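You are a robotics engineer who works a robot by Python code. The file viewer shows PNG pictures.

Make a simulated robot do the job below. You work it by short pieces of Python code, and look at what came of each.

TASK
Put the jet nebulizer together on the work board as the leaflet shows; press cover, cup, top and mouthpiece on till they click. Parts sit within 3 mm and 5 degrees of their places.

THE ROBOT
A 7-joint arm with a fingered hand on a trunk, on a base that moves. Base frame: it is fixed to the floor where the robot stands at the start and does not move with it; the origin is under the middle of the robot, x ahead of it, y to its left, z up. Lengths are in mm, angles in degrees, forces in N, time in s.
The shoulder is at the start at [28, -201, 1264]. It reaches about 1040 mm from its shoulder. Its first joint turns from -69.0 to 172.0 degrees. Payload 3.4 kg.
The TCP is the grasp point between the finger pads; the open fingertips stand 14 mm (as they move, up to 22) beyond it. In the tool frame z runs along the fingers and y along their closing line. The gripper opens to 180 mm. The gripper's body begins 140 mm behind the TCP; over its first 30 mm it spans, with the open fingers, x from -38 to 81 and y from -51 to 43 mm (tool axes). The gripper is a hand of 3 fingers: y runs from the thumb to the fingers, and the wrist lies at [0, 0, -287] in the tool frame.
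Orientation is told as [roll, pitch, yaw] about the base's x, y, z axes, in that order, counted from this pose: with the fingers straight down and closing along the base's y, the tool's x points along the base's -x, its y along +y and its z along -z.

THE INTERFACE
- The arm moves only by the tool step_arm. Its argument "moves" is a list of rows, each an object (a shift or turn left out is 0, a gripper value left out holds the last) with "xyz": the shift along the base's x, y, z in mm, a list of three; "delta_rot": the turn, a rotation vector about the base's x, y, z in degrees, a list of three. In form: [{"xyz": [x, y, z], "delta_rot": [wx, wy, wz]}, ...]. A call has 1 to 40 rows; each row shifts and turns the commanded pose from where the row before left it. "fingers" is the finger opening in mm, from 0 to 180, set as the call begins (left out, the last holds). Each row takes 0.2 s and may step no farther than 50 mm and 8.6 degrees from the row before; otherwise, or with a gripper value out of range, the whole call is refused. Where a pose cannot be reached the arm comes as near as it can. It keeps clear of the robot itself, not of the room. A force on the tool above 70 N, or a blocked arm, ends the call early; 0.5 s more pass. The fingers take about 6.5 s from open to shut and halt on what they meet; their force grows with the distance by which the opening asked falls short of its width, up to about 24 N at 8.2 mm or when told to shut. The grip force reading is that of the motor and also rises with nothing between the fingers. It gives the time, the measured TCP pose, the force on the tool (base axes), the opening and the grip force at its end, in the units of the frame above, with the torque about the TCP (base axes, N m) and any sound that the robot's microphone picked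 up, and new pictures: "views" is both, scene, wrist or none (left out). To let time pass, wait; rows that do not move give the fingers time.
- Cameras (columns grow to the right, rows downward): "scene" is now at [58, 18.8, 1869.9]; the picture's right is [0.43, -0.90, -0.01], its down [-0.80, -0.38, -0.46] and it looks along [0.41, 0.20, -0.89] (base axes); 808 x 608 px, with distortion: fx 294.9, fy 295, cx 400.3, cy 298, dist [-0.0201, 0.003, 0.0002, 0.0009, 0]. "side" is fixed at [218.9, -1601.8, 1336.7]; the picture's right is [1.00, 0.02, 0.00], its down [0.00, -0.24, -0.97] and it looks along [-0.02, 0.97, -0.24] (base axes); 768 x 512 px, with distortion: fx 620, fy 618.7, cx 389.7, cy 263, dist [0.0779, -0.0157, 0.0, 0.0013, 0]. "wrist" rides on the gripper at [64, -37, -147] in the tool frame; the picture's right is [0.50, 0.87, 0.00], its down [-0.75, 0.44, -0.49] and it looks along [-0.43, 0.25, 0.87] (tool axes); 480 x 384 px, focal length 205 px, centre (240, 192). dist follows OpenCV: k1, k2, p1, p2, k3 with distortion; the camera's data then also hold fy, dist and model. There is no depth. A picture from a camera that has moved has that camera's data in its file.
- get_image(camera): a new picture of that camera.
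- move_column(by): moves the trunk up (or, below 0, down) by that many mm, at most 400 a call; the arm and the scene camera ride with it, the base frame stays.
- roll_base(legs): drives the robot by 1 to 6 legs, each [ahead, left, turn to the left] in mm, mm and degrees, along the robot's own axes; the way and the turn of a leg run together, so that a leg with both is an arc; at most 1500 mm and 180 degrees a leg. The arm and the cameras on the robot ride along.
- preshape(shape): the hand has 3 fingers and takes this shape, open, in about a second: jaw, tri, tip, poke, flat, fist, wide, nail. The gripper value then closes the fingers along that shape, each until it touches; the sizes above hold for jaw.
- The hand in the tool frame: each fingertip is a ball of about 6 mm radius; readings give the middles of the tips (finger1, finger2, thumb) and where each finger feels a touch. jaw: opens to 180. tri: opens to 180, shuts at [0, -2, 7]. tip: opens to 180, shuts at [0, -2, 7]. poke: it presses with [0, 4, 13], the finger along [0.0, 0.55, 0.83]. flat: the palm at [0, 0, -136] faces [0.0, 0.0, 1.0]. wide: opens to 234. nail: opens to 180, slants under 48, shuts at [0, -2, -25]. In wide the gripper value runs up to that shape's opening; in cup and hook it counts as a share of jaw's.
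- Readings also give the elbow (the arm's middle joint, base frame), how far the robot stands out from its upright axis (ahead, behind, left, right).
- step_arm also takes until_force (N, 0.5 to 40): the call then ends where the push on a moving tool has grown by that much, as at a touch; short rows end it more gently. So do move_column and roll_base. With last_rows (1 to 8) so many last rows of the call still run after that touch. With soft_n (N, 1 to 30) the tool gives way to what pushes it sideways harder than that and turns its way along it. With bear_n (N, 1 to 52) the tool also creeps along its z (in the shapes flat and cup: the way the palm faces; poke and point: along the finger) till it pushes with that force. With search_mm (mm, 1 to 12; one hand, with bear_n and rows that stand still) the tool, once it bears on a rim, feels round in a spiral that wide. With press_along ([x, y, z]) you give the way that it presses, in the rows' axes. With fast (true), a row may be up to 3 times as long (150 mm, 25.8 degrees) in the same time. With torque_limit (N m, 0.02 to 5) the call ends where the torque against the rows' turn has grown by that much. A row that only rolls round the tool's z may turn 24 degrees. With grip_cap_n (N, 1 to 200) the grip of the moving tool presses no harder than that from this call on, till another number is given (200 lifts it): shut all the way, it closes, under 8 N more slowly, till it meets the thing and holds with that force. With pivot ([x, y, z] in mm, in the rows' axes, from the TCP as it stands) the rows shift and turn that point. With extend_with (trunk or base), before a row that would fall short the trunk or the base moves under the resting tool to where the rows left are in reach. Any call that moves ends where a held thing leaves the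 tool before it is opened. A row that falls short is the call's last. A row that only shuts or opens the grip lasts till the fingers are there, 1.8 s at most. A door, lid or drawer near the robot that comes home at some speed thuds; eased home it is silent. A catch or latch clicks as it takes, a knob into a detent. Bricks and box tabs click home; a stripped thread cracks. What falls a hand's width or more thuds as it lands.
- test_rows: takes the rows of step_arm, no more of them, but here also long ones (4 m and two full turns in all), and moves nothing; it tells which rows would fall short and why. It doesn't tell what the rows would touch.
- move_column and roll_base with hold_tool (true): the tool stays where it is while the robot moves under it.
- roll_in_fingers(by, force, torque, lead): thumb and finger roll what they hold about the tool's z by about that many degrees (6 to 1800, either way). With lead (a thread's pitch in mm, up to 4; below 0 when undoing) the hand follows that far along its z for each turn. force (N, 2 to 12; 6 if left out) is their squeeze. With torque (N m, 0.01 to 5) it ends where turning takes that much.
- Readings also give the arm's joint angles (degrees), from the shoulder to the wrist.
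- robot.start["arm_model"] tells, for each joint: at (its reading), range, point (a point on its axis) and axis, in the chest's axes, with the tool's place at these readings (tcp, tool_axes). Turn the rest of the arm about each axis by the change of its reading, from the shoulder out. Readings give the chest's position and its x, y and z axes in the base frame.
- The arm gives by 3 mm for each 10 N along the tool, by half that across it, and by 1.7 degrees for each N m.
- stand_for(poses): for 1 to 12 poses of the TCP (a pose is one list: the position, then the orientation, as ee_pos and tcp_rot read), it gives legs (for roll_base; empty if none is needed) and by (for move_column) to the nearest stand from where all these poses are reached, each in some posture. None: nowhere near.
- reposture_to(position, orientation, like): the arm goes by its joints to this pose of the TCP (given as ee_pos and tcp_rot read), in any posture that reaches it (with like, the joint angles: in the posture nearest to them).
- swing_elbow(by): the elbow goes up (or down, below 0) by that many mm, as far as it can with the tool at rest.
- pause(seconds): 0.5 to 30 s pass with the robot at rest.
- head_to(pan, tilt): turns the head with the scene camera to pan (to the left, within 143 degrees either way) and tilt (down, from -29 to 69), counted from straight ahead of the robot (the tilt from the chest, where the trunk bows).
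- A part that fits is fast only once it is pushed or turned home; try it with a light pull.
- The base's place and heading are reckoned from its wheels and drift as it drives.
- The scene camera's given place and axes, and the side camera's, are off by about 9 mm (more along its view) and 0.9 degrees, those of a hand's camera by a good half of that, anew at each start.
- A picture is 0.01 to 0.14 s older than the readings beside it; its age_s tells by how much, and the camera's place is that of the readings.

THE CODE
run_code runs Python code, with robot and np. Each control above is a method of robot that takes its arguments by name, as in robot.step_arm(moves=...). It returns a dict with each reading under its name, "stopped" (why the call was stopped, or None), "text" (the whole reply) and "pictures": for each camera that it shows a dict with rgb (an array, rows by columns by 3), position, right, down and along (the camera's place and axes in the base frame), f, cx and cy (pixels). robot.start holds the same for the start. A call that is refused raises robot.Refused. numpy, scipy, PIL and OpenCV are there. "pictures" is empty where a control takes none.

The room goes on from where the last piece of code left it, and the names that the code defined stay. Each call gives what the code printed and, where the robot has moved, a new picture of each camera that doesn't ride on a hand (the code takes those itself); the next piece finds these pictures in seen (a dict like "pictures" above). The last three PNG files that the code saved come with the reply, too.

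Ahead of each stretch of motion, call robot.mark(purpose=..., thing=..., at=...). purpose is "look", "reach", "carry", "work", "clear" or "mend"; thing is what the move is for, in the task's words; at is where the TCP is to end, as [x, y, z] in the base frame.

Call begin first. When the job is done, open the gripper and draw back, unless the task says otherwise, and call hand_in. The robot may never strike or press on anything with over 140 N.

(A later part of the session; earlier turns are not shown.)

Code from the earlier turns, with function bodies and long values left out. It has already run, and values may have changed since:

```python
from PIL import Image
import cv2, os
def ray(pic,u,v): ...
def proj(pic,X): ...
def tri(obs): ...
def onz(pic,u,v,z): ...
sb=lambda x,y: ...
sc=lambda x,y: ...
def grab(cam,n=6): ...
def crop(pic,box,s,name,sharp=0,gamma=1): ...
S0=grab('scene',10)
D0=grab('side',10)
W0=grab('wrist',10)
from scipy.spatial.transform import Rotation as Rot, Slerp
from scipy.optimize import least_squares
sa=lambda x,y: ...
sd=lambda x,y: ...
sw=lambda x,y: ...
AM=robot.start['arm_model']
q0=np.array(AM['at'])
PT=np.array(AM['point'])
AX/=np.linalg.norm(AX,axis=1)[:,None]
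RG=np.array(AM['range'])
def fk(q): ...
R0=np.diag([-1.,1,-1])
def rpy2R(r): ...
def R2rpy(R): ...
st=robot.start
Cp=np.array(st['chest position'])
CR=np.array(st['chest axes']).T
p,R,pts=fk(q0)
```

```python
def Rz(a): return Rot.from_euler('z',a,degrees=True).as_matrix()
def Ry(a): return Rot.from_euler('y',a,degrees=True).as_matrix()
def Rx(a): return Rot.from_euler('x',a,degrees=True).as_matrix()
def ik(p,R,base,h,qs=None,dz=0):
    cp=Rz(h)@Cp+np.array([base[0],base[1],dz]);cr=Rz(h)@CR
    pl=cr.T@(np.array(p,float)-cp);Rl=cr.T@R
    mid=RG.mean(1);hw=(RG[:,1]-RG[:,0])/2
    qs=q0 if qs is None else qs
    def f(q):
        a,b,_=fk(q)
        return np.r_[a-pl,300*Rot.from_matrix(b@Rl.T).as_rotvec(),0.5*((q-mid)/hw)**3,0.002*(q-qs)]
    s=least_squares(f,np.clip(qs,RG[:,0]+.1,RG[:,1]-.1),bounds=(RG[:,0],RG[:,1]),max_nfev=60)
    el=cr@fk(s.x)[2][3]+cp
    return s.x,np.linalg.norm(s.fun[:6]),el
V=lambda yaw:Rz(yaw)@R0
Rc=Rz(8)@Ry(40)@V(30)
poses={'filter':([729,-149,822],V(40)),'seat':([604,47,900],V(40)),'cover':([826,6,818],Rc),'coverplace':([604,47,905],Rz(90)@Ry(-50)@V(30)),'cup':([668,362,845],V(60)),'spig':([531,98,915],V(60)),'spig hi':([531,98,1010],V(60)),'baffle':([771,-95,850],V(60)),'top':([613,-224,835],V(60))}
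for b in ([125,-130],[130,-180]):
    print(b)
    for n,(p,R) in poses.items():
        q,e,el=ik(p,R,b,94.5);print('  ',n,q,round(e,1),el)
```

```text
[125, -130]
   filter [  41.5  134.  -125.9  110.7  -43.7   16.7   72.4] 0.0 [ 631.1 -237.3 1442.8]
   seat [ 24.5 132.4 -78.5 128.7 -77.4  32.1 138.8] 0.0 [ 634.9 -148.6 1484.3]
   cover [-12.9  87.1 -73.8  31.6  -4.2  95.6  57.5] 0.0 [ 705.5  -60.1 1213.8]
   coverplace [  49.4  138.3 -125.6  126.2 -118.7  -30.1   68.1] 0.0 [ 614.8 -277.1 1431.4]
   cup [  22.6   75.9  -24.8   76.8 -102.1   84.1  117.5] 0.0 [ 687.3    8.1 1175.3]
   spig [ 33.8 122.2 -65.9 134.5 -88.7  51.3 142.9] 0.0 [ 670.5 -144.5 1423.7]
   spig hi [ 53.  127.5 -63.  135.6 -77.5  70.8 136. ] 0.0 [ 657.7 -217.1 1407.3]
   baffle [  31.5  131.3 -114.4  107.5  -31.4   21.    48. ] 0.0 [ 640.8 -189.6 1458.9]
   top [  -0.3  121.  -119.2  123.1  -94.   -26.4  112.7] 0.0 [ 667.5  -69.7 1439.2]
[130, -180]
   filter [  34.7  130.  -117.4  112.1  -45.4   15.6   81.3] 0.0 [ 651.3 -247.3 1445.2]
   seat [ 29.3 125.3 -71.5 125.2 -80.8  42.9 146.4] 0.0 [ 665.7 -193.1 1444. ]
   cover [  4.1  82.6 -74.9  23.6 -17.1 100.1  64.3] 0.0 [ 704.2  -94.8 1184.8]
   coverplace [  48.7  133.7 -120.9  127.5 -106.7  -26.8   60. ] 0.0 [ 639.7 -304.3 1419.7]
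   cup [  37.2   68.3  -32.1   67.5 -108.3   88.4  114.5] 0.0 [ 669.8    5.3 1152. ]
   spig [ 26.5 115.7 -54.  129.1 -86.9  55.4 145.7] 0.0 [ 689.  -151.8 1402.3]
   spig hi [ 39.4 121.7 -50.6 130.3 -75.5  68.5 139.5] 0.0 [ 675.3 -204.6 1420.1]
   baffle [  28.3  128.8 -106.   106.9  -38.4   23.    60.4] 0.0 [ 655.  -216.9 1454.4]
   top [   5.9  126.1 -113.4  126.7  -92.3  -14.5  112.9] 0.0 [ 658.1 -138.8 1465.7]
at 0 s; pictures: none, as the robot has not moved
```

```python
ST={'r':robot.start}; LOG={}
def cur():
    r=ST['r']; return np.array(r['ee_pos'],float),rpy2R(r['tcp_rot'])
def show(r,full=False):
    if 'ee_pos' in r: ST['r']=r
    if full: print(r['text']); return
    skip=('stands out','chest','head pan','robot x','trunk travel','shape')
    print(' | '.join(l for l in r['text'].split('\n') if not l.startswith(skip)))
def rows_to(p,R=None,step=35,astep=7,frm=None,n=None):
    p0,Ra=cur() if frm is None else frm
    R=Ra if R is None else R
    d=np.array(p,float)-p0; w=np.degrees(Rot.from_matrix(R@Ra.T).as_rotvec())
    n=n or max(1,int(np.ceil(np.linalg.norm(d)/step)),int(np.ceil(np.linalg.norm(w)/astep)))
    return [{'xyz':(d/n).tolist(),'delta_rot':(w/n).tolist()} for i in range(n)]
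def path(wps,step=35,astep=7):
    frm=cur();rows=[]
    for w in wps:
        p=np.array(w[0],float);R=frm[1] if w[1] is None else w[1]
        rows+=rows_to(p,R,w[2] if len(w)>2 else step,astep,frm);frm=(p,R)
    return rows
def go(wps,step=35,astep=7,**k):
    r=robot.step_arm(moves=path(wps,step,astep),**k);show(r);return r
def snap(name,n=4,save='a.png'):
    w=grab('wrist',n);w['tcp']=cur();w['r']={k:v for k,v in ST['r'].items() if k!='pictures'};LOG[name]=w
    if save: crop(w,(0,0,480,384),2.5,save,.3)
    return w
W0['tcp']=cur();W0['r']=robot.start;LOG['w0']=W0
robot.mark(purpose='reach',thing='filter',at=[729,-149,822])
go([([600,-245,1010],V(35))],fingers=50)
snap('w1')
```

```text
time_s: 3.6 | ee_pos: [601.0, -242.4, 1013.9] | tcp_rot: [0.1, 0.1, 34.8] | ft_force: [-1.0, 0.5, -1.0] | torque: [-0.03, -0.01, -0.03] | finger_gap: 49.9 | finger_force: 0.2 | fingertips: [[27.5, 15.2, 7.8], [-26.9, 16.2, 8.0], [0.4, -31.9, 7.2]] | joint angles: [-54.4, 144.0, 36.7, 80.5, -55.5, 67.4, 79.6] | elbow: [308.5, -411.4, 1425.4] | joints allow a turn about the tool's z of: [90.0, -250.0]
at 4 s; pictures: scene, side, a.png
```

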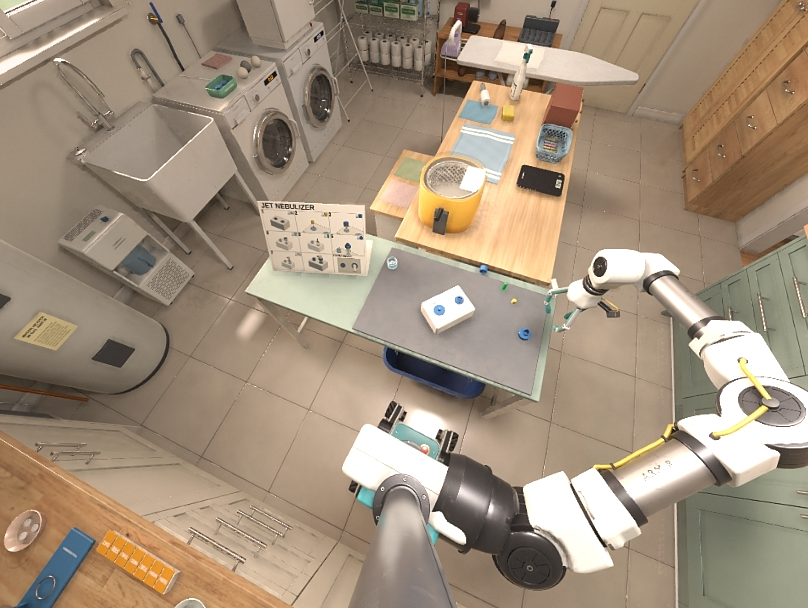

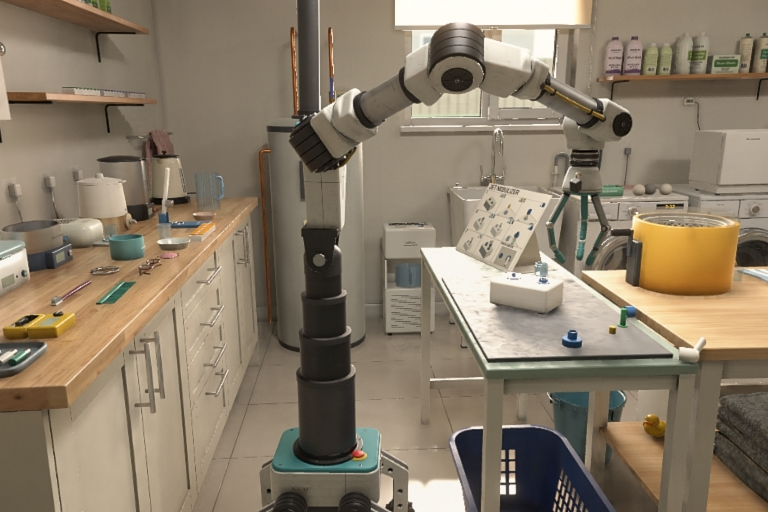

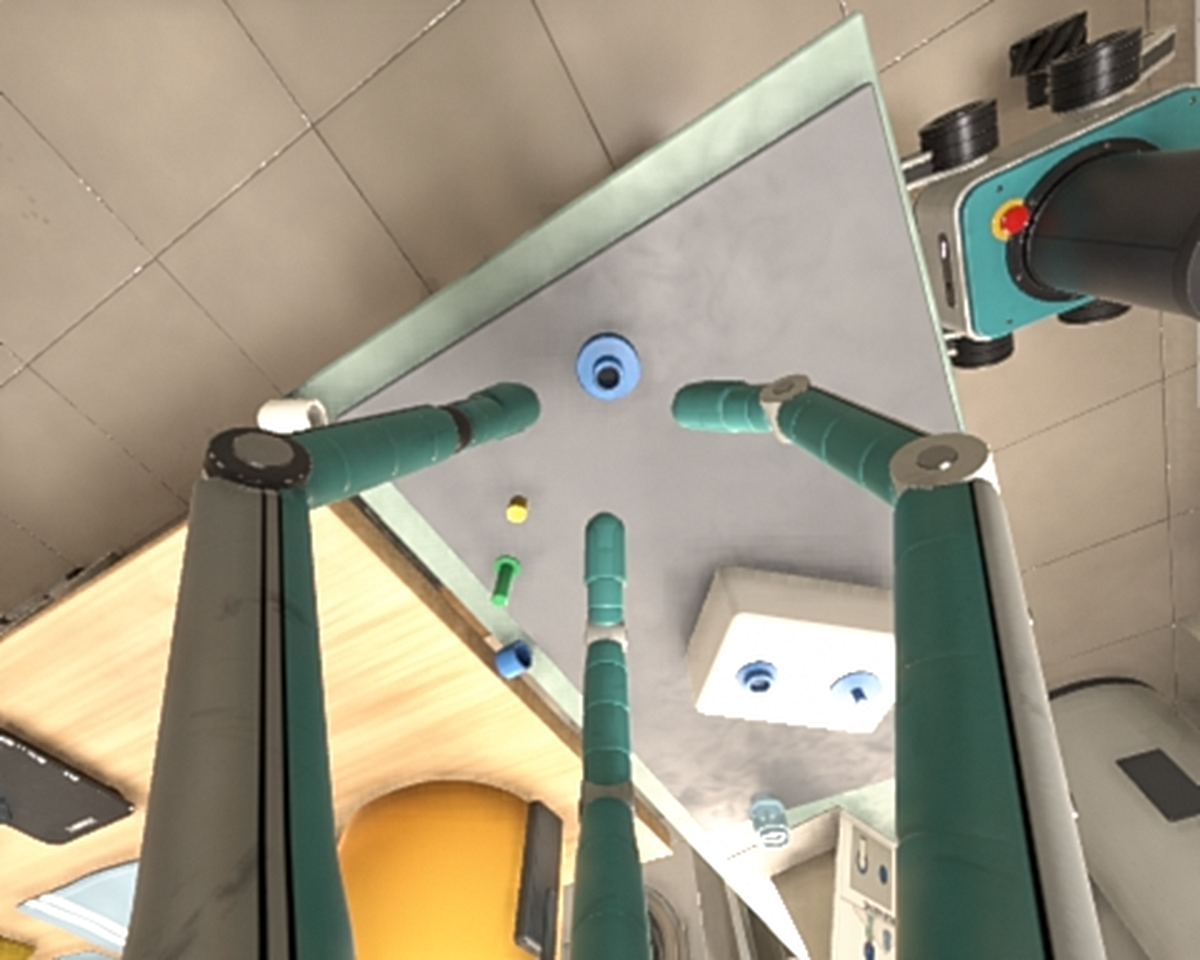

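```python
D1=grab('side',6);S1=grab('scene',4)
go([([712,-162,915],V(55))],fingers=40)
snap('w2')
print(ST['r']['chest position'],ST['r']['chest axes'],ST['r']['robot x, y, heading'])
crop(D1,(450,180,570,280),10,'c.png',.5)
```

```text
time_s: 4.6 | ee_pos: [639.9, -215.7, 978.2] | tcp_rot: [-0.2, -0.2, 42.1] | ft_force: [-0.1, -0.5, 1.1] | torque: [-0.01, -0.02, 0.0] | finger_gap: 39.2 | finger_force: 0.0 | fingertips: [[22.0, 13.0, 7.0], [-22.3, 12.6, 6.9], [0.4, -26.0, 7.6]] | joint angles: [-65.8, 146.7, 47.8, 71.1, -61.5, 70.2, 73.7] | elbow: [343.4, -391.4, 1373.2] | out of reach, approached as far as the arm can: row 2 (row 2: joint 1, 2 at its end (1 is at the shoulder); short by 8.0 mm and 1.0 degrees) | joints allow a turn about the tool's z of: [100.0, -240.0]
[12.0, -5.4, 1264.1] [[0.9996, 0.0001, -0.0297], [0.0001, 1.0, 0.004], [0.0297, -0.004, 0.9996]] [-0.5, -0.2, 0.2]
at 5 s; pictures: scene, side, a.png, c.png
```

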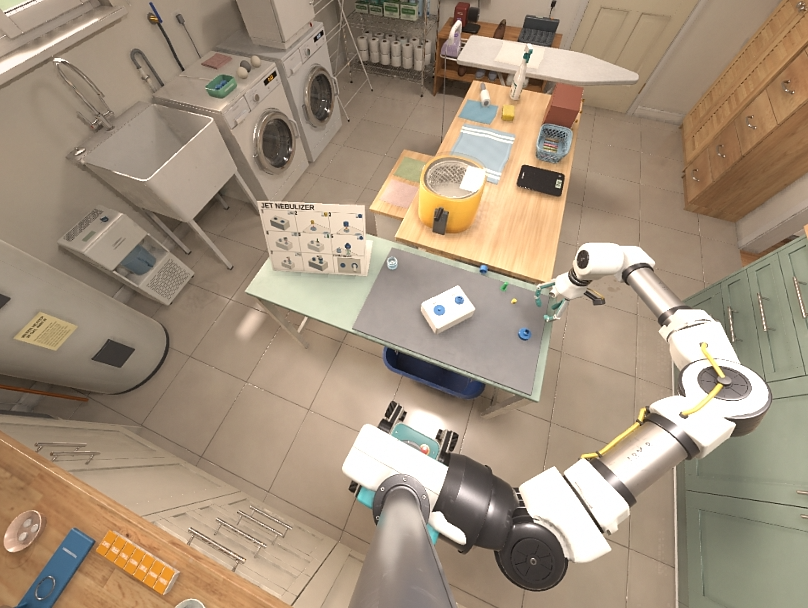

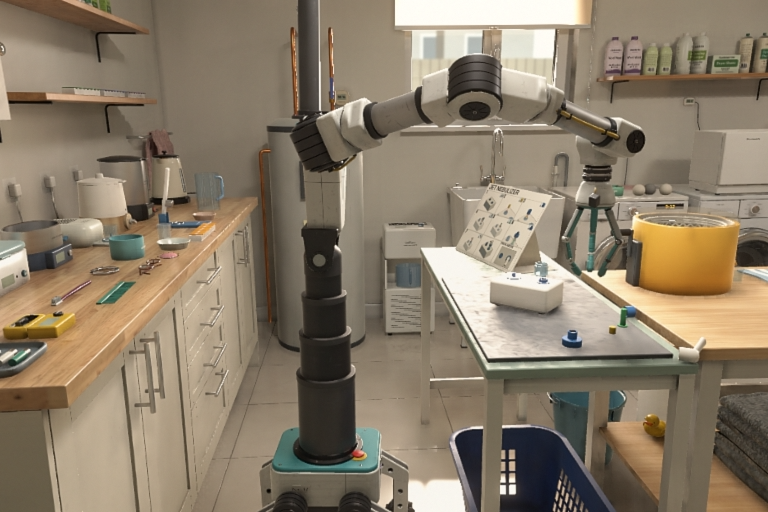

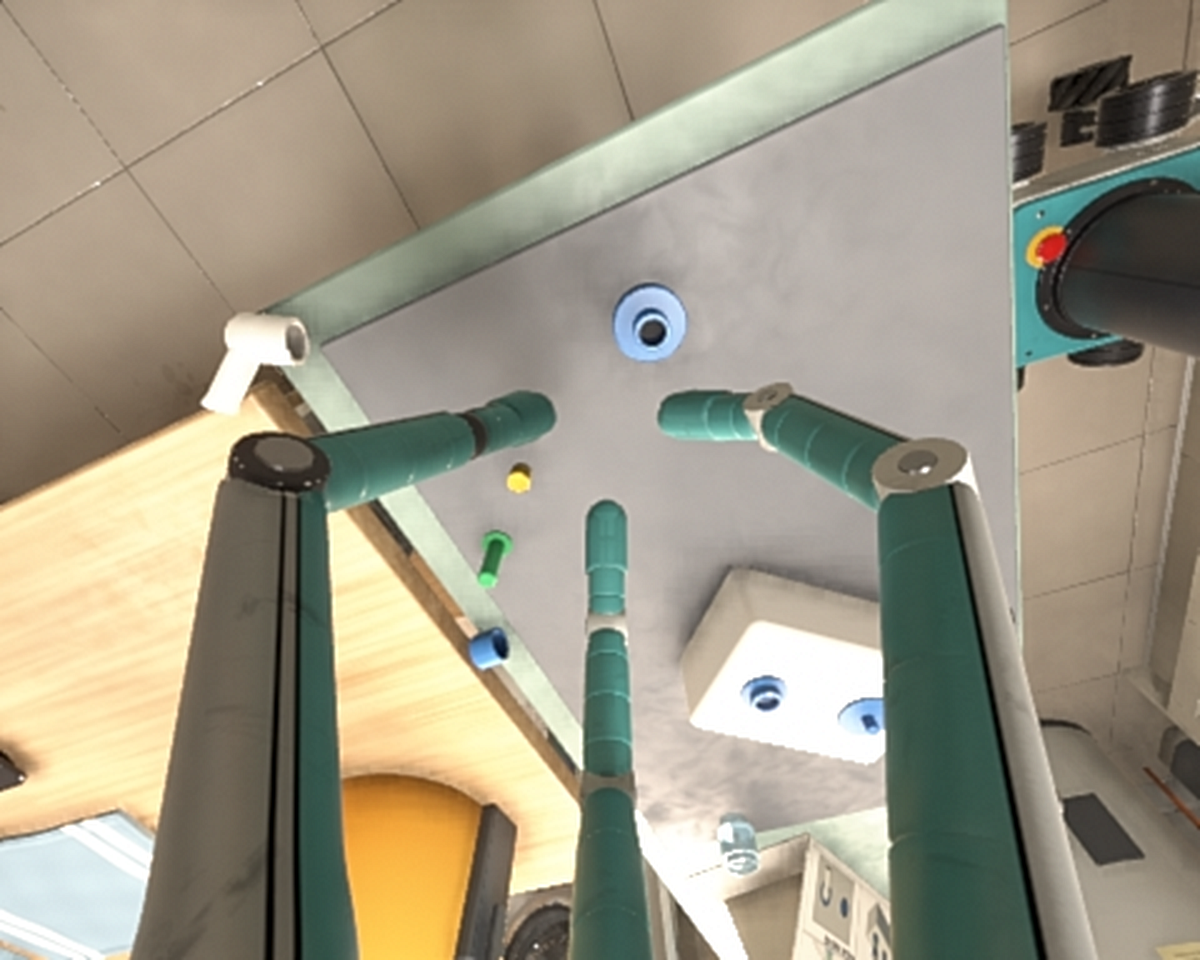

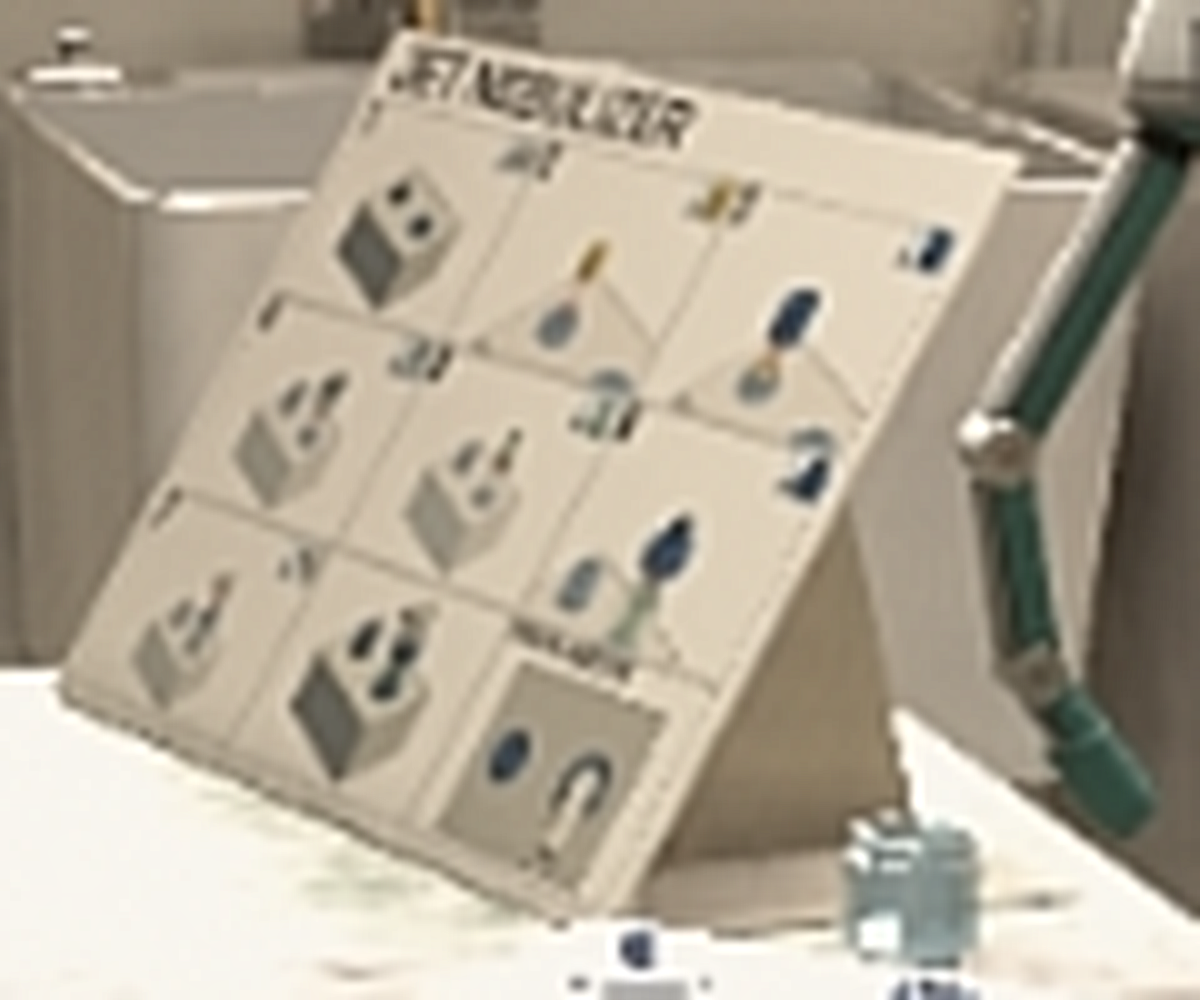

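```python
def chest():
    r=ST['r'];return np.array(r['chest position']),np.array(r['chest axes']).T
def qnow(): return np.array(ST['r']['joint angles'])
def fkw(q,ch=None):
    cp,cr=ch or chest();a,b,pts=fk(q);return cr@a+cp,cr@b,pts@cr.T+cp
def ikf(p,R,ch=None,qs=None,elz=None):
    ch=ch or chest();qs=qnow() if qs is None else np.array(qs,float)
    mid=RG.mean(1);hw=(RG[:,1]-RG[:,0])/2
    def f(q):
        a,b,pts=fkw(q,ch)
        ex=[0.05*(pts[3,2]-elz)] if elz is not None else np.r_[0.5*((q-mid)/hw)**3,0.002*(q-qs)]
        return np.r_[a-p,300*Rot.from_matrix(b@R.T).as_rotvec(),ex]
    s=least_squares(f,np.clip(qs,RG[:,0]+.1,RG[:,1]-.1),bounds=(RG[:,0],RG[:,1]),max_nfev=80)
    return s.x,round(float(np.linalg.norm(s.fun[:6])),1),fkw(s.x,ch)[2][3]
print(fkw(qnow())[0])
for p in ([712,-162,915],[729,-149,822],[604,47,930]):
    print(p)
    for ez in (1300,1250,1200,1150,1100,1050):
        print('  ',*ikf(np.array(p),V(55),qs=[30,120,-30,60,-70,90,70],elz=ez))
```

```text
[ 638.8 -209.8  981.2]
[712, -162, 915]
   [-66.  147.   40.8  74.2 -57.1  53.5  59.3] 78.6 [ 348.4 -390.5 1369.6]
   [-66.  147.   40.8  74.2 -57.1  53.5  59.3] 78.6 [ 348.4 -390.5 1369.6]
   [-66.  147.   40.8  74.2 -57.1  53.5  59.3] 78.6 [ 348.4 -390.5 1369.6]
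   [-66.  147.   40.8  74.2 -57.1  53.5  59.3] 78.6 [ 348.4 -390.5 1369.6]
   [-66.  147.   40.8  74.2 -57.1  53.5  59.3] 78.6 [ 348.4 -390.5 1369.6]
   [-66.  147.   40.8  74.2 -57.1  53.5  59.3] 78.6 [ 348.4 -390.5 1369.6]
[729, -149, 822]
   [-66.  147.   31.1  79.7 -52.7  38.6  57.2] 131.0 [ 347.4 -394.1 1365.8]
   [-66.  147.   31.1  79.7 -52.7  38.6  57.2] 131.0 [ 347.4 -394.1 1365.8]
   [-66.  147.   31.1  79.7 -52.7  38.6  57.2] 131.0 [ 347.4 -394.1 1365.8]
   [-66.  147.   31.1  79.7 -52.7  38.6  57.2] 131.0 [ 347.4 -394.1 1365.8]
   [-66.  147.   31.1  79.7 -52.7  38.6  57.2] 131.0 [ 347.4 -394.1 1365.8]
   [-66.  147.   31.1  79.7 -52.7  38.6  57.2] 131.0 [ 347.4 -394.1 1365.8]
[604, 47, 930]
   [-66.  147.   54.5  95.8 -69.9  51.5  87. ] 129.5 [ 348.8 -386.1 1375.9]
   [-66.  147.   54.5  95.8 -69.9  51.5  87. ] 129.5 [ 348.8 -386.1 1375.9]
   [-66.  147.   54.5  95.8 -69.9  51.5  87. ] 129.5 [ 348.8 -386.1 1375.9]
   [-66.  147.   54.5  95.8 -69.9  51.5  87. ] 129.5 [ 348.8 -386.1 1375.9]
   [-66.  147.   54.5  95.8 -69.9  51.5  87. ] 129.5 [ 348.8 -386.1 1375.9]
   [-66.  147.   54.5  95.8 -69.9  51.5  87. ] 129.5 [ 348.8 -386.1 1375.9]
at 5 s; pictures: none, as the robot has not moved
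```

```python
def tiles(items,name,half=20,s=12,cols=3,gamma=1,sharp=.4,marks=None):
    out=[]
    for it in items:
        pic,c=it[0],np.array(it[1],float)
        if len(c)==3: c=proj(pic,c)[0]
        x0,y0=int(round(c[0]))-half,int(round(c[1]))-half
        a=crop(pic,(x0,y0,x0+2*half,y0+2*half),s,None,sharp,gamma).copy()
        if len(it)>2:
            for X in it[2]:
                uv=proj(pic,X)
                for u,v in uv: cv2.circle(a,(int((u+.5-x0)*s),int((v+.5-y0)*s)),1,(255,0,0),-1)
        cv2.putText(a,f'{x0},{y0}',(3,14),0,.5,(255,0,0),1)
        out.append(a)
    while len(out)%cols: out.append(np.zeros_like(out[0]))
    Image.fromarray(np.vstack([np.hstack(out[i:i+cols]) for i in range(0,len(out),cols)])).save(name)
w1,w2=LOG['w1'],LOG['w2']
tiles([(w1,[205,263]),(w2,[195,259]),(w2,[305,278]),(w2,[100,143]),(w2,[260,129]),(w2,[202,208])],'a.png',half=28,s=9)
tiles([(w1,[243,182]),(w2,[243,182])],'b.png',half=55,s=7,cols=2)
```

```text
at 5 s; pictures: a.png, b.png
```

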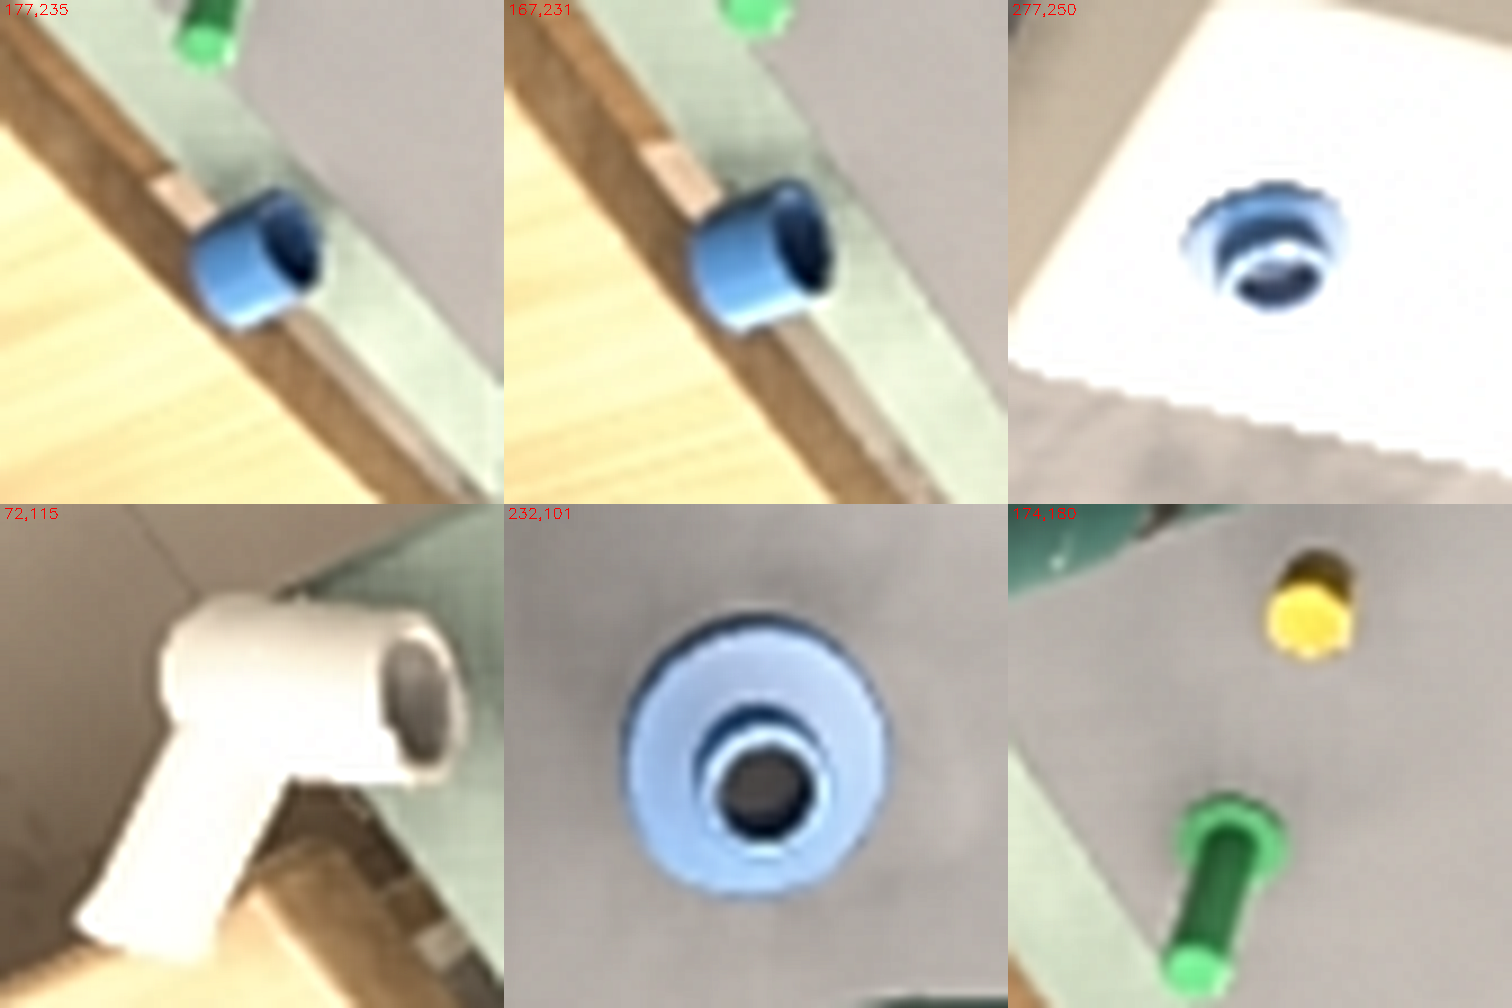

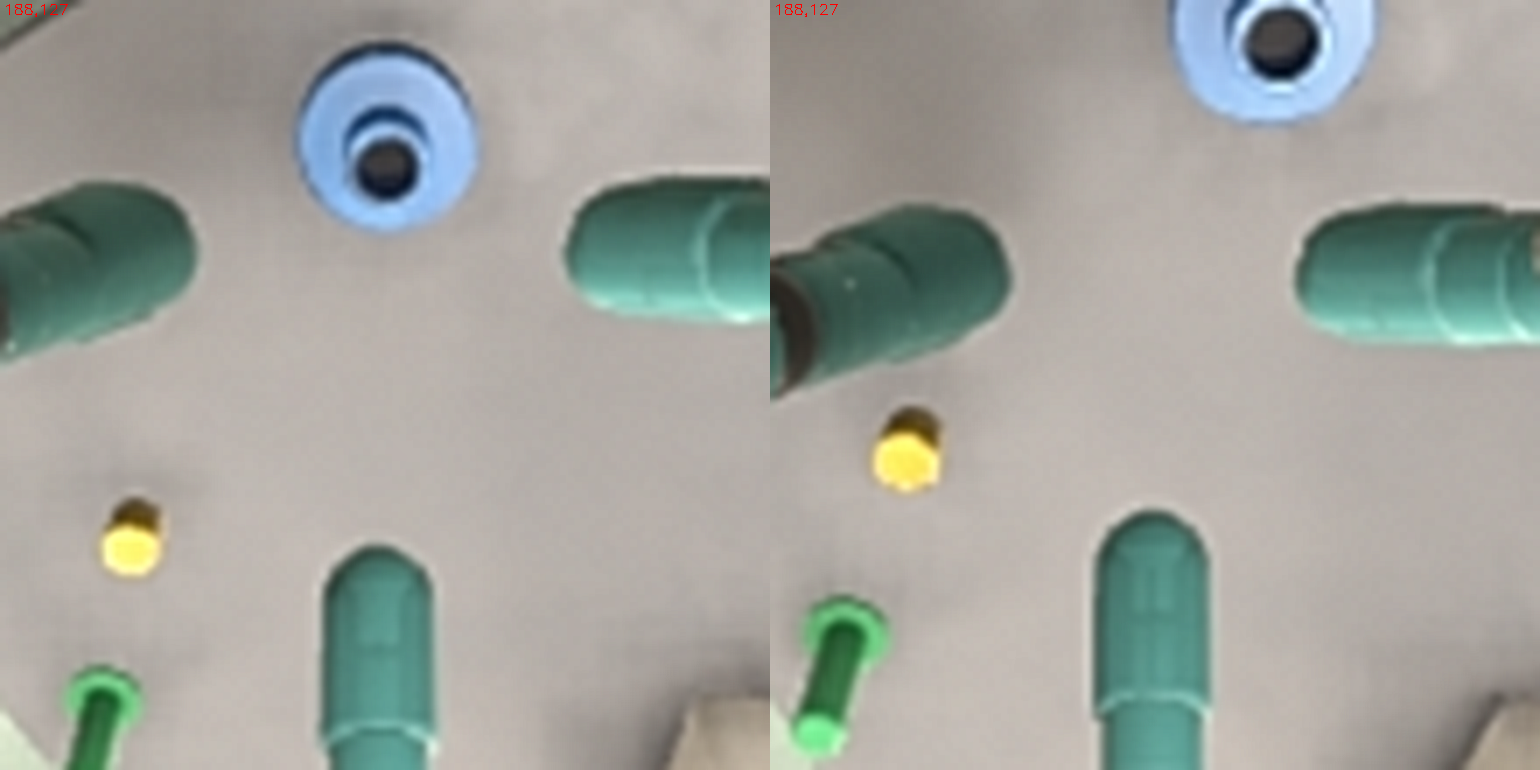

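```python
LOG['S0']=S0;LOG['D0']=D0
OBS=[]
def ob(im,**k):
    for n,uv in k.items(): OBS.append((im,n,np.array(uv,float)))
ob('w2',outlet=(260.9,133.1),filt=(207.4,192.9),baf=(194.9,231.9),collar=(306.9,280.8),covo=(200.2,257.4),mo=(118.3,137.1),matBR=(128.8,138),matFR=(401.2,10.4),woodFR=(99.2,158.3))
ob('w1',outlet=(243.1,150.9),filt=(206.7,205.6),baf=(199.8,240.1),covo=(209.4,261.9),collar=(304,273.2),matFR=(348.8,34),estop=(406,87.5))
ob('w0',outlet=(261,248.5),filt=(260.5,277),baf=(268.5,299.5),collar=(346,295),matFR=(200+349/4.5,753/4.5),matBR=(211.7,276.5),mo=(186+316/14,268+152/14),covo=(262+318/14,282+297/14),estop=(200+750/4.5,390/4.5))
ob('S0',outlet=(370+938/6,240+546/6),filt=(370+863/6,240+358/6),baf=(370+815/6,240+258/6),collar=(370+538/6,240+350/6),matFR=(330+1003/5,300+470/5),matBR=(370+1074/6,240+330/6),mo=(535+235/14,270+335/14),covo=(465+251/14,251+283/14),estop=(330+473/5,300+747/5))
ob('D0',outlet=(430+570/4,170+645/4),filt=(430+730/4,170+627/4),baf=(430+776/4,170+554/4),collar=(430+453/4,170+434/4),matFR=(430+235/4,170+757/4),matBR=(430+971/4,170+736/4),estop=(240+309/2.6,340+295/2.6))
TIPS=[('w2',2,(215.3,166.3)),('w2',0,(270.6,165.9)),('w2',1,(242.6,206.6))]
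def kind(n): return 'w' if n[0]=='w' else n[0]
def fix(pic,c):
    M=np.stack([pic['right'],pic['down'],pic['along']],1)
    U,_,Vt=np.linalg.svd(M);M=U@Vt
    q=dict(pic);q['position']=np.array(pic['position'])+M@c[:3]
    M=M@Rot.from_rotvec(np.radians(c[3:6])).as_matrix()
    q['right'],q['down'],q['along']=M.T;return q
CAL={k:np.zeros(6) for k in 'wSD'};PTS={}
def ba():
    names=sorted({o[1] for o in OBS})
    X0=[tri([(LOG[i],*uv) for i,m,uv in OBS if m==n])[0] for n in names]
    def f(x):
        C={k:x[6*i:6*i+6] for i,k in enumerate('wSD')};X=dict(zip(names,x[18:].reshape(-1,3)))
        F={i:fix(LOG[i],C[kind(i)]) for i in {o[0] for o in OBS}|{t[0] for t in TIPS}}
        r=[(proj(F[i],X[n])[0]-uv)/.4 for i,n,uv in OBS]
        for i,k,uv in TIPS:
            p,R=LOG[i]['tcp'];r.append((proj(F[i],p+R@np.array(LOG[i]['r']['fingertips'][k]))[0]-uv)/.8)
        r+= [C['w']/[3,3,3,.4,.4,.4],C['S']/[6,6,9,.6,.6,.6],C['D']/[6,6,9,.6,.6,.6]]
        return np.concatenate(r)
    s=least_squares(f,np.r_[np.zeros(18),np.ravel(X0)],loss='soft_l1')
    for i,k in enumerate('wSD'): CAL[k]=s.x[6*i:6*i+6];print(k,np.round(CAL[k],2).tolist())
    for n,X in zip(names,s.x[18:].reshape(-1,3)): PTS[n]=X;print(n,X)
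    print(np.sqrt(np.mean(s.fun**2)),[(o[0],o[1],s.fun[2*i:2*i+2]) for i,o in enumerate(OBS+TIPS) if np.abs(s.fun[2*i:2*i+2]).max()>1.8])
ba()
F=lambda n:fix(LOG[n],CAL[kind(n)])
zw=PTS['matBR'][2]
for z in (818,822,826):
  print('wood edge',z,onz(F('w2'),167,231+90/9,z),onz(F('w2'),167+335/9,287,z),onz(F('S0'),370+1078/6,240+258/6,z),onz(F('S0'),370+300/6,240+12/6,z),onz(F('D0'),430+610/4,170+404/4,z))
print('green edge',onz(F('w2'),167+70/9,231,zw-8),onz(F('w2'),167+452/9,287,zw-8))
print('mat edge',onz(F('w2'),167+320/9,231+160/9,zw),onz(F('w2'),223,231+420/9,zw))
```

```text
w [-3.88, -3.68, -1.34, -0.0, 0.46, -0.07]
S [-2.08, -1.26, -4.15, -0.2, -1.09, -0.23]
D [-3.1, 0.17, -3.74, -0.14, -0.12, 0.85]
baf [773.4 -76.1 833.4]
collar [601.   63.9 875.2]
covo [813.   25.9 793.6]
estop [ 86.  -50.7 407.1]
filt [ 730.1 -131.   804. ]
matBR [ 821.4 -258.4  785.2]
matFR [ 404.2 -294.4  787. ]
mo [ 832.  -265.3  791.8]
outlet [ 611.9 -209.3  821.3]
woodFR [ 687.8 -277.5 1037.8]
0.6809261777949107 [('S0', 'matBR', array([-0.4,  2.4]))]
wood edge 818 [843.4 -60.3 818. ] [828.2  94.4 818. ] [ 859.5 -238.7  818. ] [819.7 327.3 818. ] [792.8 358.7 818. ]
wood edge 822 [840.5 -63.3 822. ] [825.4  89.4 822. ] [ 856.5 -237.7  822. ] [816.8 326.2 822. ] [788.4 343.5 822. ]
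wood edge 826 [837.5 -66.3 826. ] [822.7  84.4 826. ] [ 853.4 -236.7  826. ] [813.9 325.  826. ] [783.9 328.4 826. ]
green edge [843.5 -50.7 777.2] [823.4 156.1 777.2]
mat edge [802.2   9.7 785.2] [792.  116.2 785.2]
at 5 s; pictures: none, as the robot has not moved
```

```python
OBS[:]=[o for o in OBS if o[1]!='woodFR']
Sx,Dx,Wx=F('S0'),F('D0'),F('w0')
sa=lambda x,y:(Sx,330+x/5,300+y/5)
sd=lambda x,y:(Dx,240+x/2.6,340+y/2.6)
sw=lambda x,y:(Wx,200+x/4.5,y/4.5)
print('basket FL',tri([sa(290,325),sd(553,245),sw(703,790)]))
print('basket FR',tri([sa(715,490),sw(340,620)]))
print('leg foot',tri([sa(760,588),sw(232,495)]), onz(*sa(760,588),0))
print('wheel R',onz(*sa(642,665),50),'wheel L',onz(*sa(305,507),50),'rear L',onz(*sa(95,945),50))
for z in (260,290,320): print(z,onz(*sa(350,365),z),onz(*sa(650,485),z),onz(*sw(400,632),z),onz(*sw(690,768),z),onz(*sd(543,270),z),onz(*sd(587,445),z))
print('cabinet',[onz(Sx,u,v,z) for u,v,z in ((140,425,0),(345,536,0),(0,431,890),(255,606,890))])
print('counter',[onz(Dx,u,v,890) for u,v in ((68,388),(256,198))])
def leg(dx,dy,phi):
    p=np.radians(phi)
    if abs(p)<1e-6: return [dx,dy,0]
    Vm=np.array([[np.sin(p),np.cos(p)-1],[1-np.cos(p),np.sin(p)]])/p
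    return [*np.linalg.solve(Vm,[dx,dy]).tolist(),phi]
for ex in (70,100,120):
    L=leg(ex,-110,94.5);print(ex,L)
    out=[]
    for t in np.linspace(.05,1,12):
        p=np.radians(L[2]*t);Vm=np.array([[np.sin(p),np.cos(p)-1],[1-np.cos(p),np.sin(p)]])/p
        c=Vm@np.array(L[:2])*t;Rm=Rz(L[2]*t)[:2,:2]
        cs=np.array([c+Rm@[a*256,b*215] for a in(1,-1) for b in (1,-1)])
        d=cs[:,0]+0.08*cs[:,1];out.append((round(d.max()),round(d.min())))
    print(out)
```

```text
basket FL (array([374.3, 290.8, 270.2]), [4.361549073090499, 2.621835479857046, 6.273213374562753])
basket FR (array([ 422.4, -185. ,  254.6]), [0.26393012486844597, 0.26393012486855194])
leg foot (array([ 403.6, -312.1,  -45.2]), [3.3414419563098248, 3.3414419563100095]) [ 398.6 -303.4    0. ]
wheel R [ 254.1 -203.3   50. ] wheel L [237.3 215.1  50. ] rear L [-254.7  211.3   50. ]
260 [369.7 216.4 260. ] [ 396.2 -121.6  260. ] [ 399.8 -124.2  260. ] [358.9 258.5 260. ] [358.8 252.4 260. ] [378.7 -96.  260. ]
290 [363.9 212.7 290. ] [ 389.9 -119.   290. ] [ 396.4 -134.8  290. ] [356.7 236.1 290. ] [354.8 200.6 290. ] [ 374.2 -138.   290. ]
320 [358.1 209.1 320. ] [ 383.6 -116.3  320. ] [ 393.  -145.4  320. ] [354.5 213.7 320. ] [350.8 148.9 320. ] [ 369.6 -180.1  320. ]
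cabinet [array([-561.2, 1518. ,    0. ]), array([-449.7,  129.7,    0. ]), array([-493.3, 1210. ,  890. ]), array([-434.4,  206.1,  890. ])]
counter [array([-345.4, -643.9,  890. ]), array([-563.5, 1668.4,  890. ])]
70 [-37.351415183239375, -141.581450664116, 94.5]
[(255, -260), (281, -290), (302, -312), (320, -327), (332, -333), (339, -331), (342, -321), (339, -302), (330, -275), (317, -241), (299, -201), (277, -155)]
100 [-14.481955459311123, -166.32149281113564, 94.5]
[(256, -258), (284, -287), (308, -307), (328, -319), (343, -322), (353, -317), (358, -304), (358, -282), (353, -253), (343, -216), (327, -173), (307, -125)]
120 [0.7643510233076996, -182.81485424248206, 94.5]
[(257, -258), (286, -284), (312, -303), (333, -313), (350, -315), (363, -308), (370, -293), (371, -269), (368, -238), (359, -199), (346, -155), (327, -105)]
at 5 s; pictures: none, as the robot has not moved
```

```python
robot.mark(purpose='reach',thing='filter',at=[730,-131,803])
L=leg(110,-100,94.3)
r=robot.roll_base(legs=[L],hold_tool=True);show(r,True)
snap('w3')
```

```text
time_s: 9.3
ee_pos: [641.7, -213.8, 977.4]
tcp_rot: [0.1, 0.0, 42.3]
ft_force: [0.0, 0.2, 1.0]
torque: [-0.05, 0.03, -0.01]
finger_gap: 39.2
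finger_force: 0.1
shape: jaw
fingertips: [[22.0, 13.0, 7.0], [-22.3, 12.6, 6.9], [0.4, -26.0, 7.6]]
joint angles: [-41.3, 106.8, 32.4, 95.4, -78.9, 77.3, 91.6]
elbow: [407.1, -474.9, 1339.6]
trunk travel left (down, up): [-371.0, 172.0]
robot x, y, heading: [16.6, -49.9, 29.5]
stands out: [527.0, 291.0, 271.0, 645.0]
chest position: [28.1, -51.8, 1264.2]
chest axes: [[0.8709, 0.4906, -0.0279], [-0.4907, 0.8713, 0.0061], [0.0273, 0.0084, 0.9996]]
head pan, tilt: [25.8, 62.8]
cut short: leg 1
at 9 s; pictures: scene, side, a.png
```

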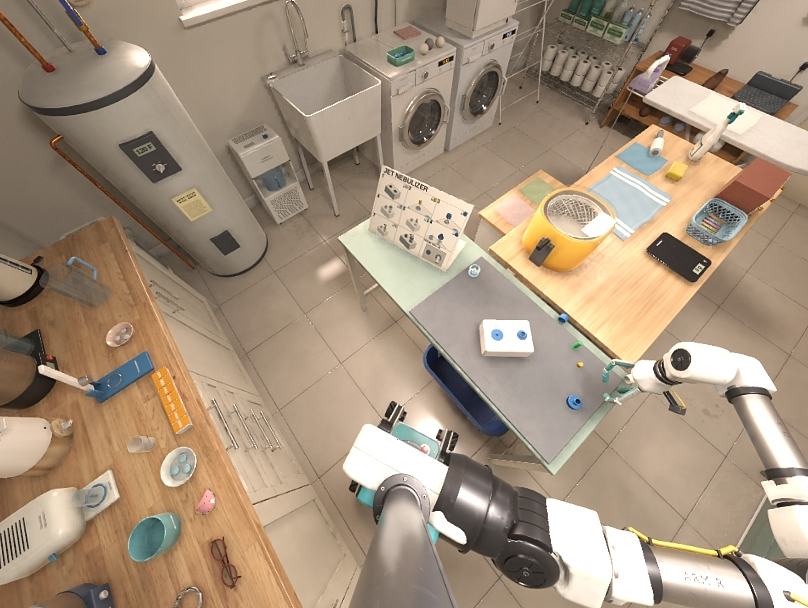

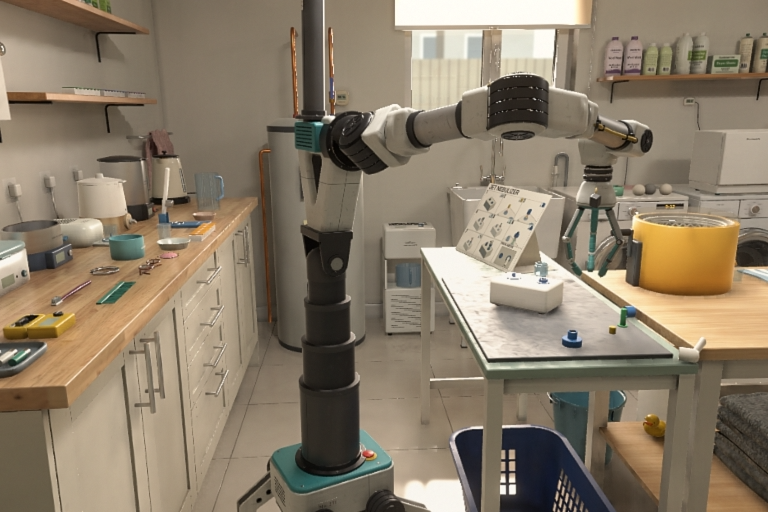

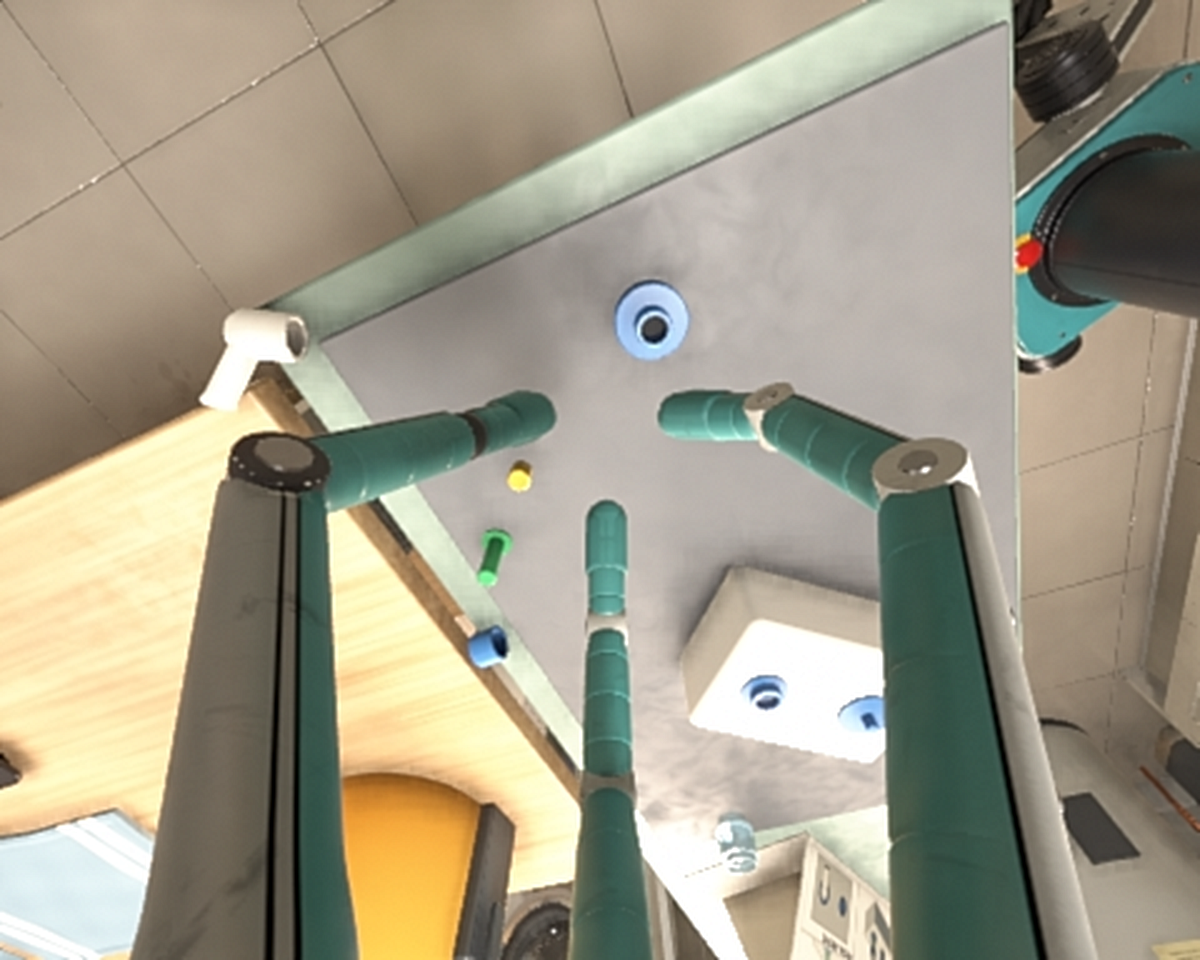

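```python
print(ST['r']['stopped'])
def leg_to(x,y,h):
    bx,by,bh=ST['r']['robot x, y, heading']
    d=Rz(-bh)[:2,:2]@np.array([x-bx,y-by]);return leg(d[0],d[1],h-bh)
L=leg_to(110,-100,94.5);print(L)
r=robot.roll_base(legs=[L],hold_tool=True);show(r,True);print(r['stopped'])
snap('w4')
```

```text
None
[-0.40859149845637655, -111.89230151955917, 65.0]
time_s: 19.1
ee_pos: [641.7, -212.9, 976.8]
tcp_rot: [0.3, -0.2, 42.7]
ft_force: [-0.9, -1.0, 0.9]
torque: [0.03, -0.01, 0.01]
finger_gap: 39.2
finger_force: 0.1
shape: jaw
fingertips: [[22.0, 13.0, 7.0], [-22.3, 12.6, 6.9], [0.4, -26.0, 7.6]]
joint angles: [-65.8, 1.5, 105.9, 120.9, -102.4, 114.5, 78.2]
elbow: [374.3, -408.8, 1124.5]
trunk travel left (down, up): [-371.0, 172.0]
robot x, y, heading: [108.5, -101.0, 94.5]
stands out: [286.0, 413.0, 256.0, 607.0]
chest position: [113.2, -94.7, 1264.5]
chest axes: [[-0.0801, 0.9965, -0.0242], [-0.9968, -0.0801, 0.0046], [0.0026, 0.0245, 0.9997]]
head pan, tilt: [25.8, 62.8]
None
at 19 s; pictures: scene, side, a.png
```

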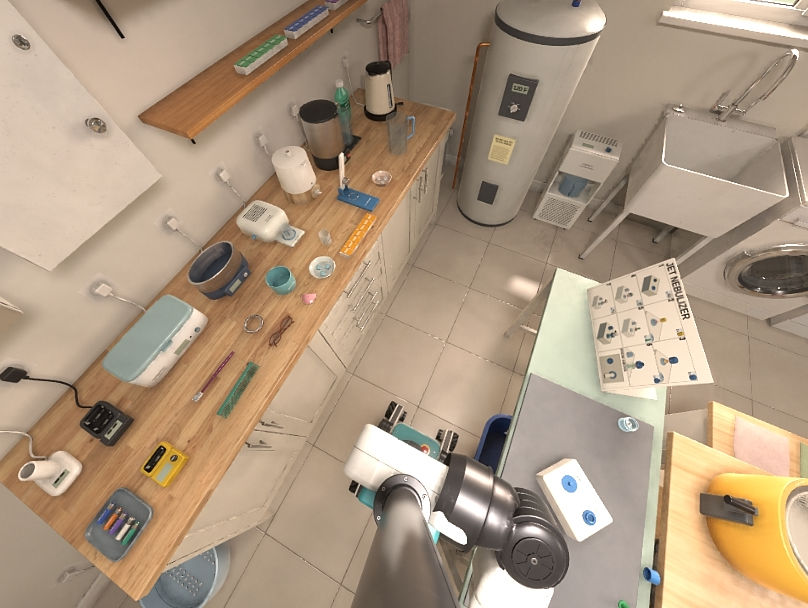

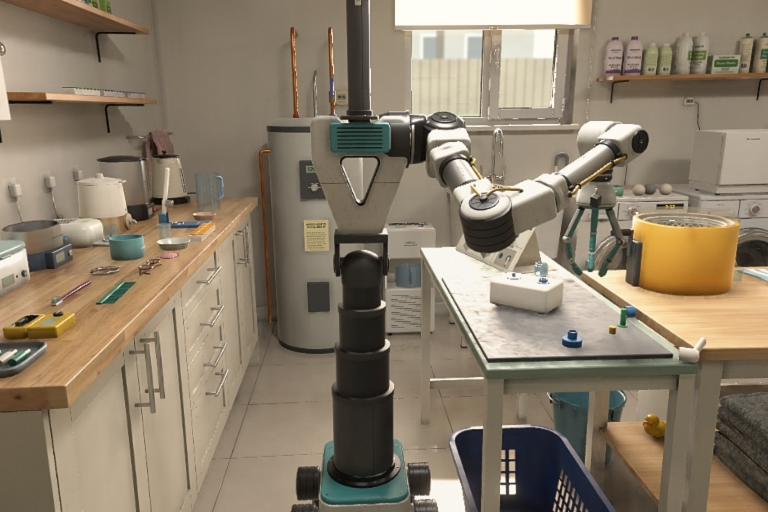

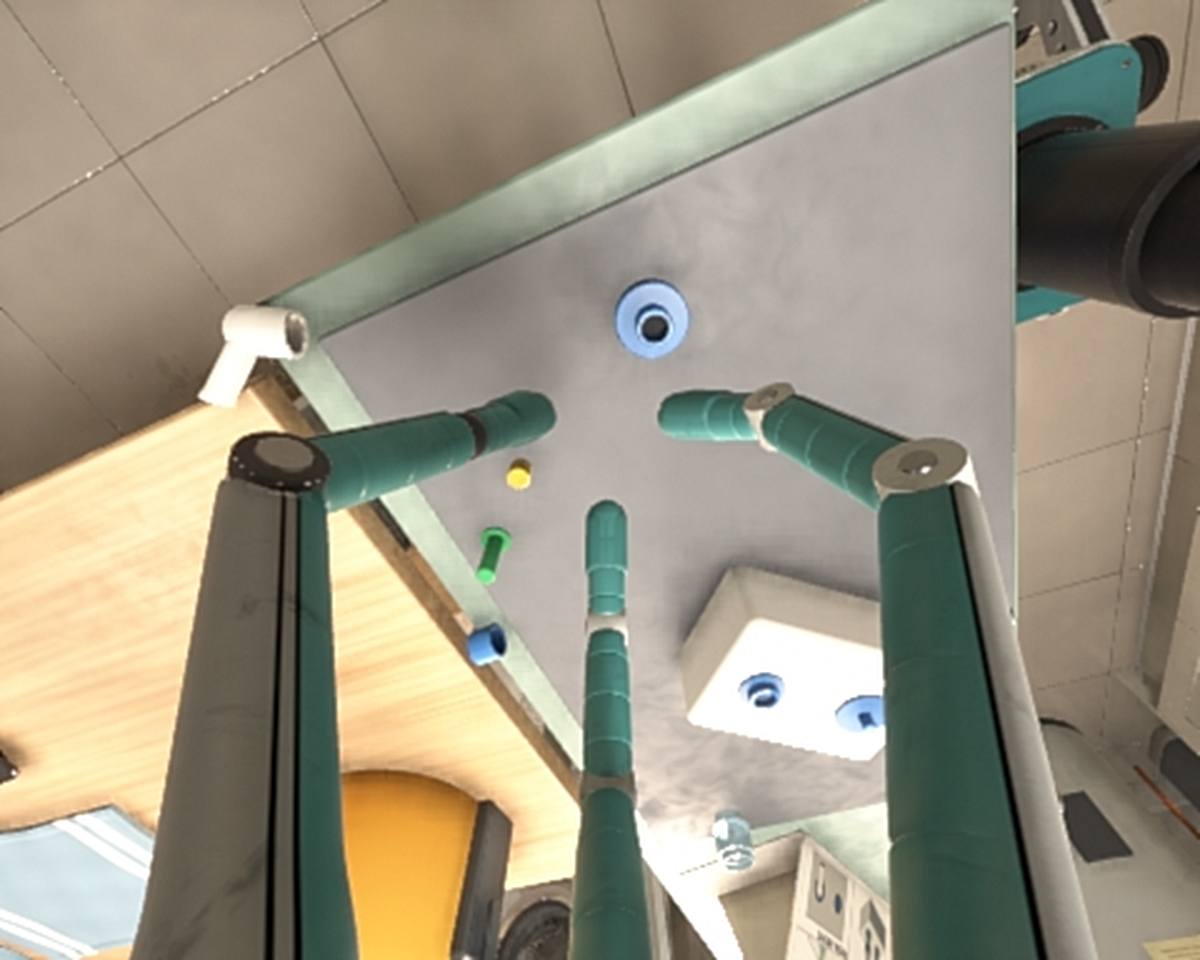

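```python
def test(wps,step=45,astep=8):
    t=robot.test_rows(moves=path(wps,step,astep))['text'];print(t.split('\n')[0]);return t.startswith('every')
test([([724,-137,870],V(55)),([730,-131,803],None),([730,-131,860],None),([690,-70,920],None),([601,64,920],None),([601,64,885],None)])
r=robot.head_to(pan=-84,tilt=62);ST['r']=r
if test([([722,-140,875],V(55))]):
    go([([722,-140,875],V(55))],fingers=34)
    snap('w5')
```

```text
every row is in reach
every row is in reach
time_s: 23.5 | ee_pos: [721.9, -141.0, 876.5] | tcp_rot: [-0.1, -0.4, 55.2] | ft_force: [-1.3, 0.2, 0.4] | torque: [0.03, 0.01, -0.02] | finger_gap: 33.3 | finger_force: 0.0 | fingertips: [[20.7, 11.1, 7.1], [-19.9, 12.0, 7.7], [0.4, -22.8, 7.8]] | joint angles: [-59.6, 13.2, 90.1, 110.3, -114.9, 104.9, 69.5] | elbow: [449.5, -365.8, 1086.5] | joints allow a turn about the tool's z of: [110.0, -240.0]
at 24 s; pictures: scene, side, a.png
```

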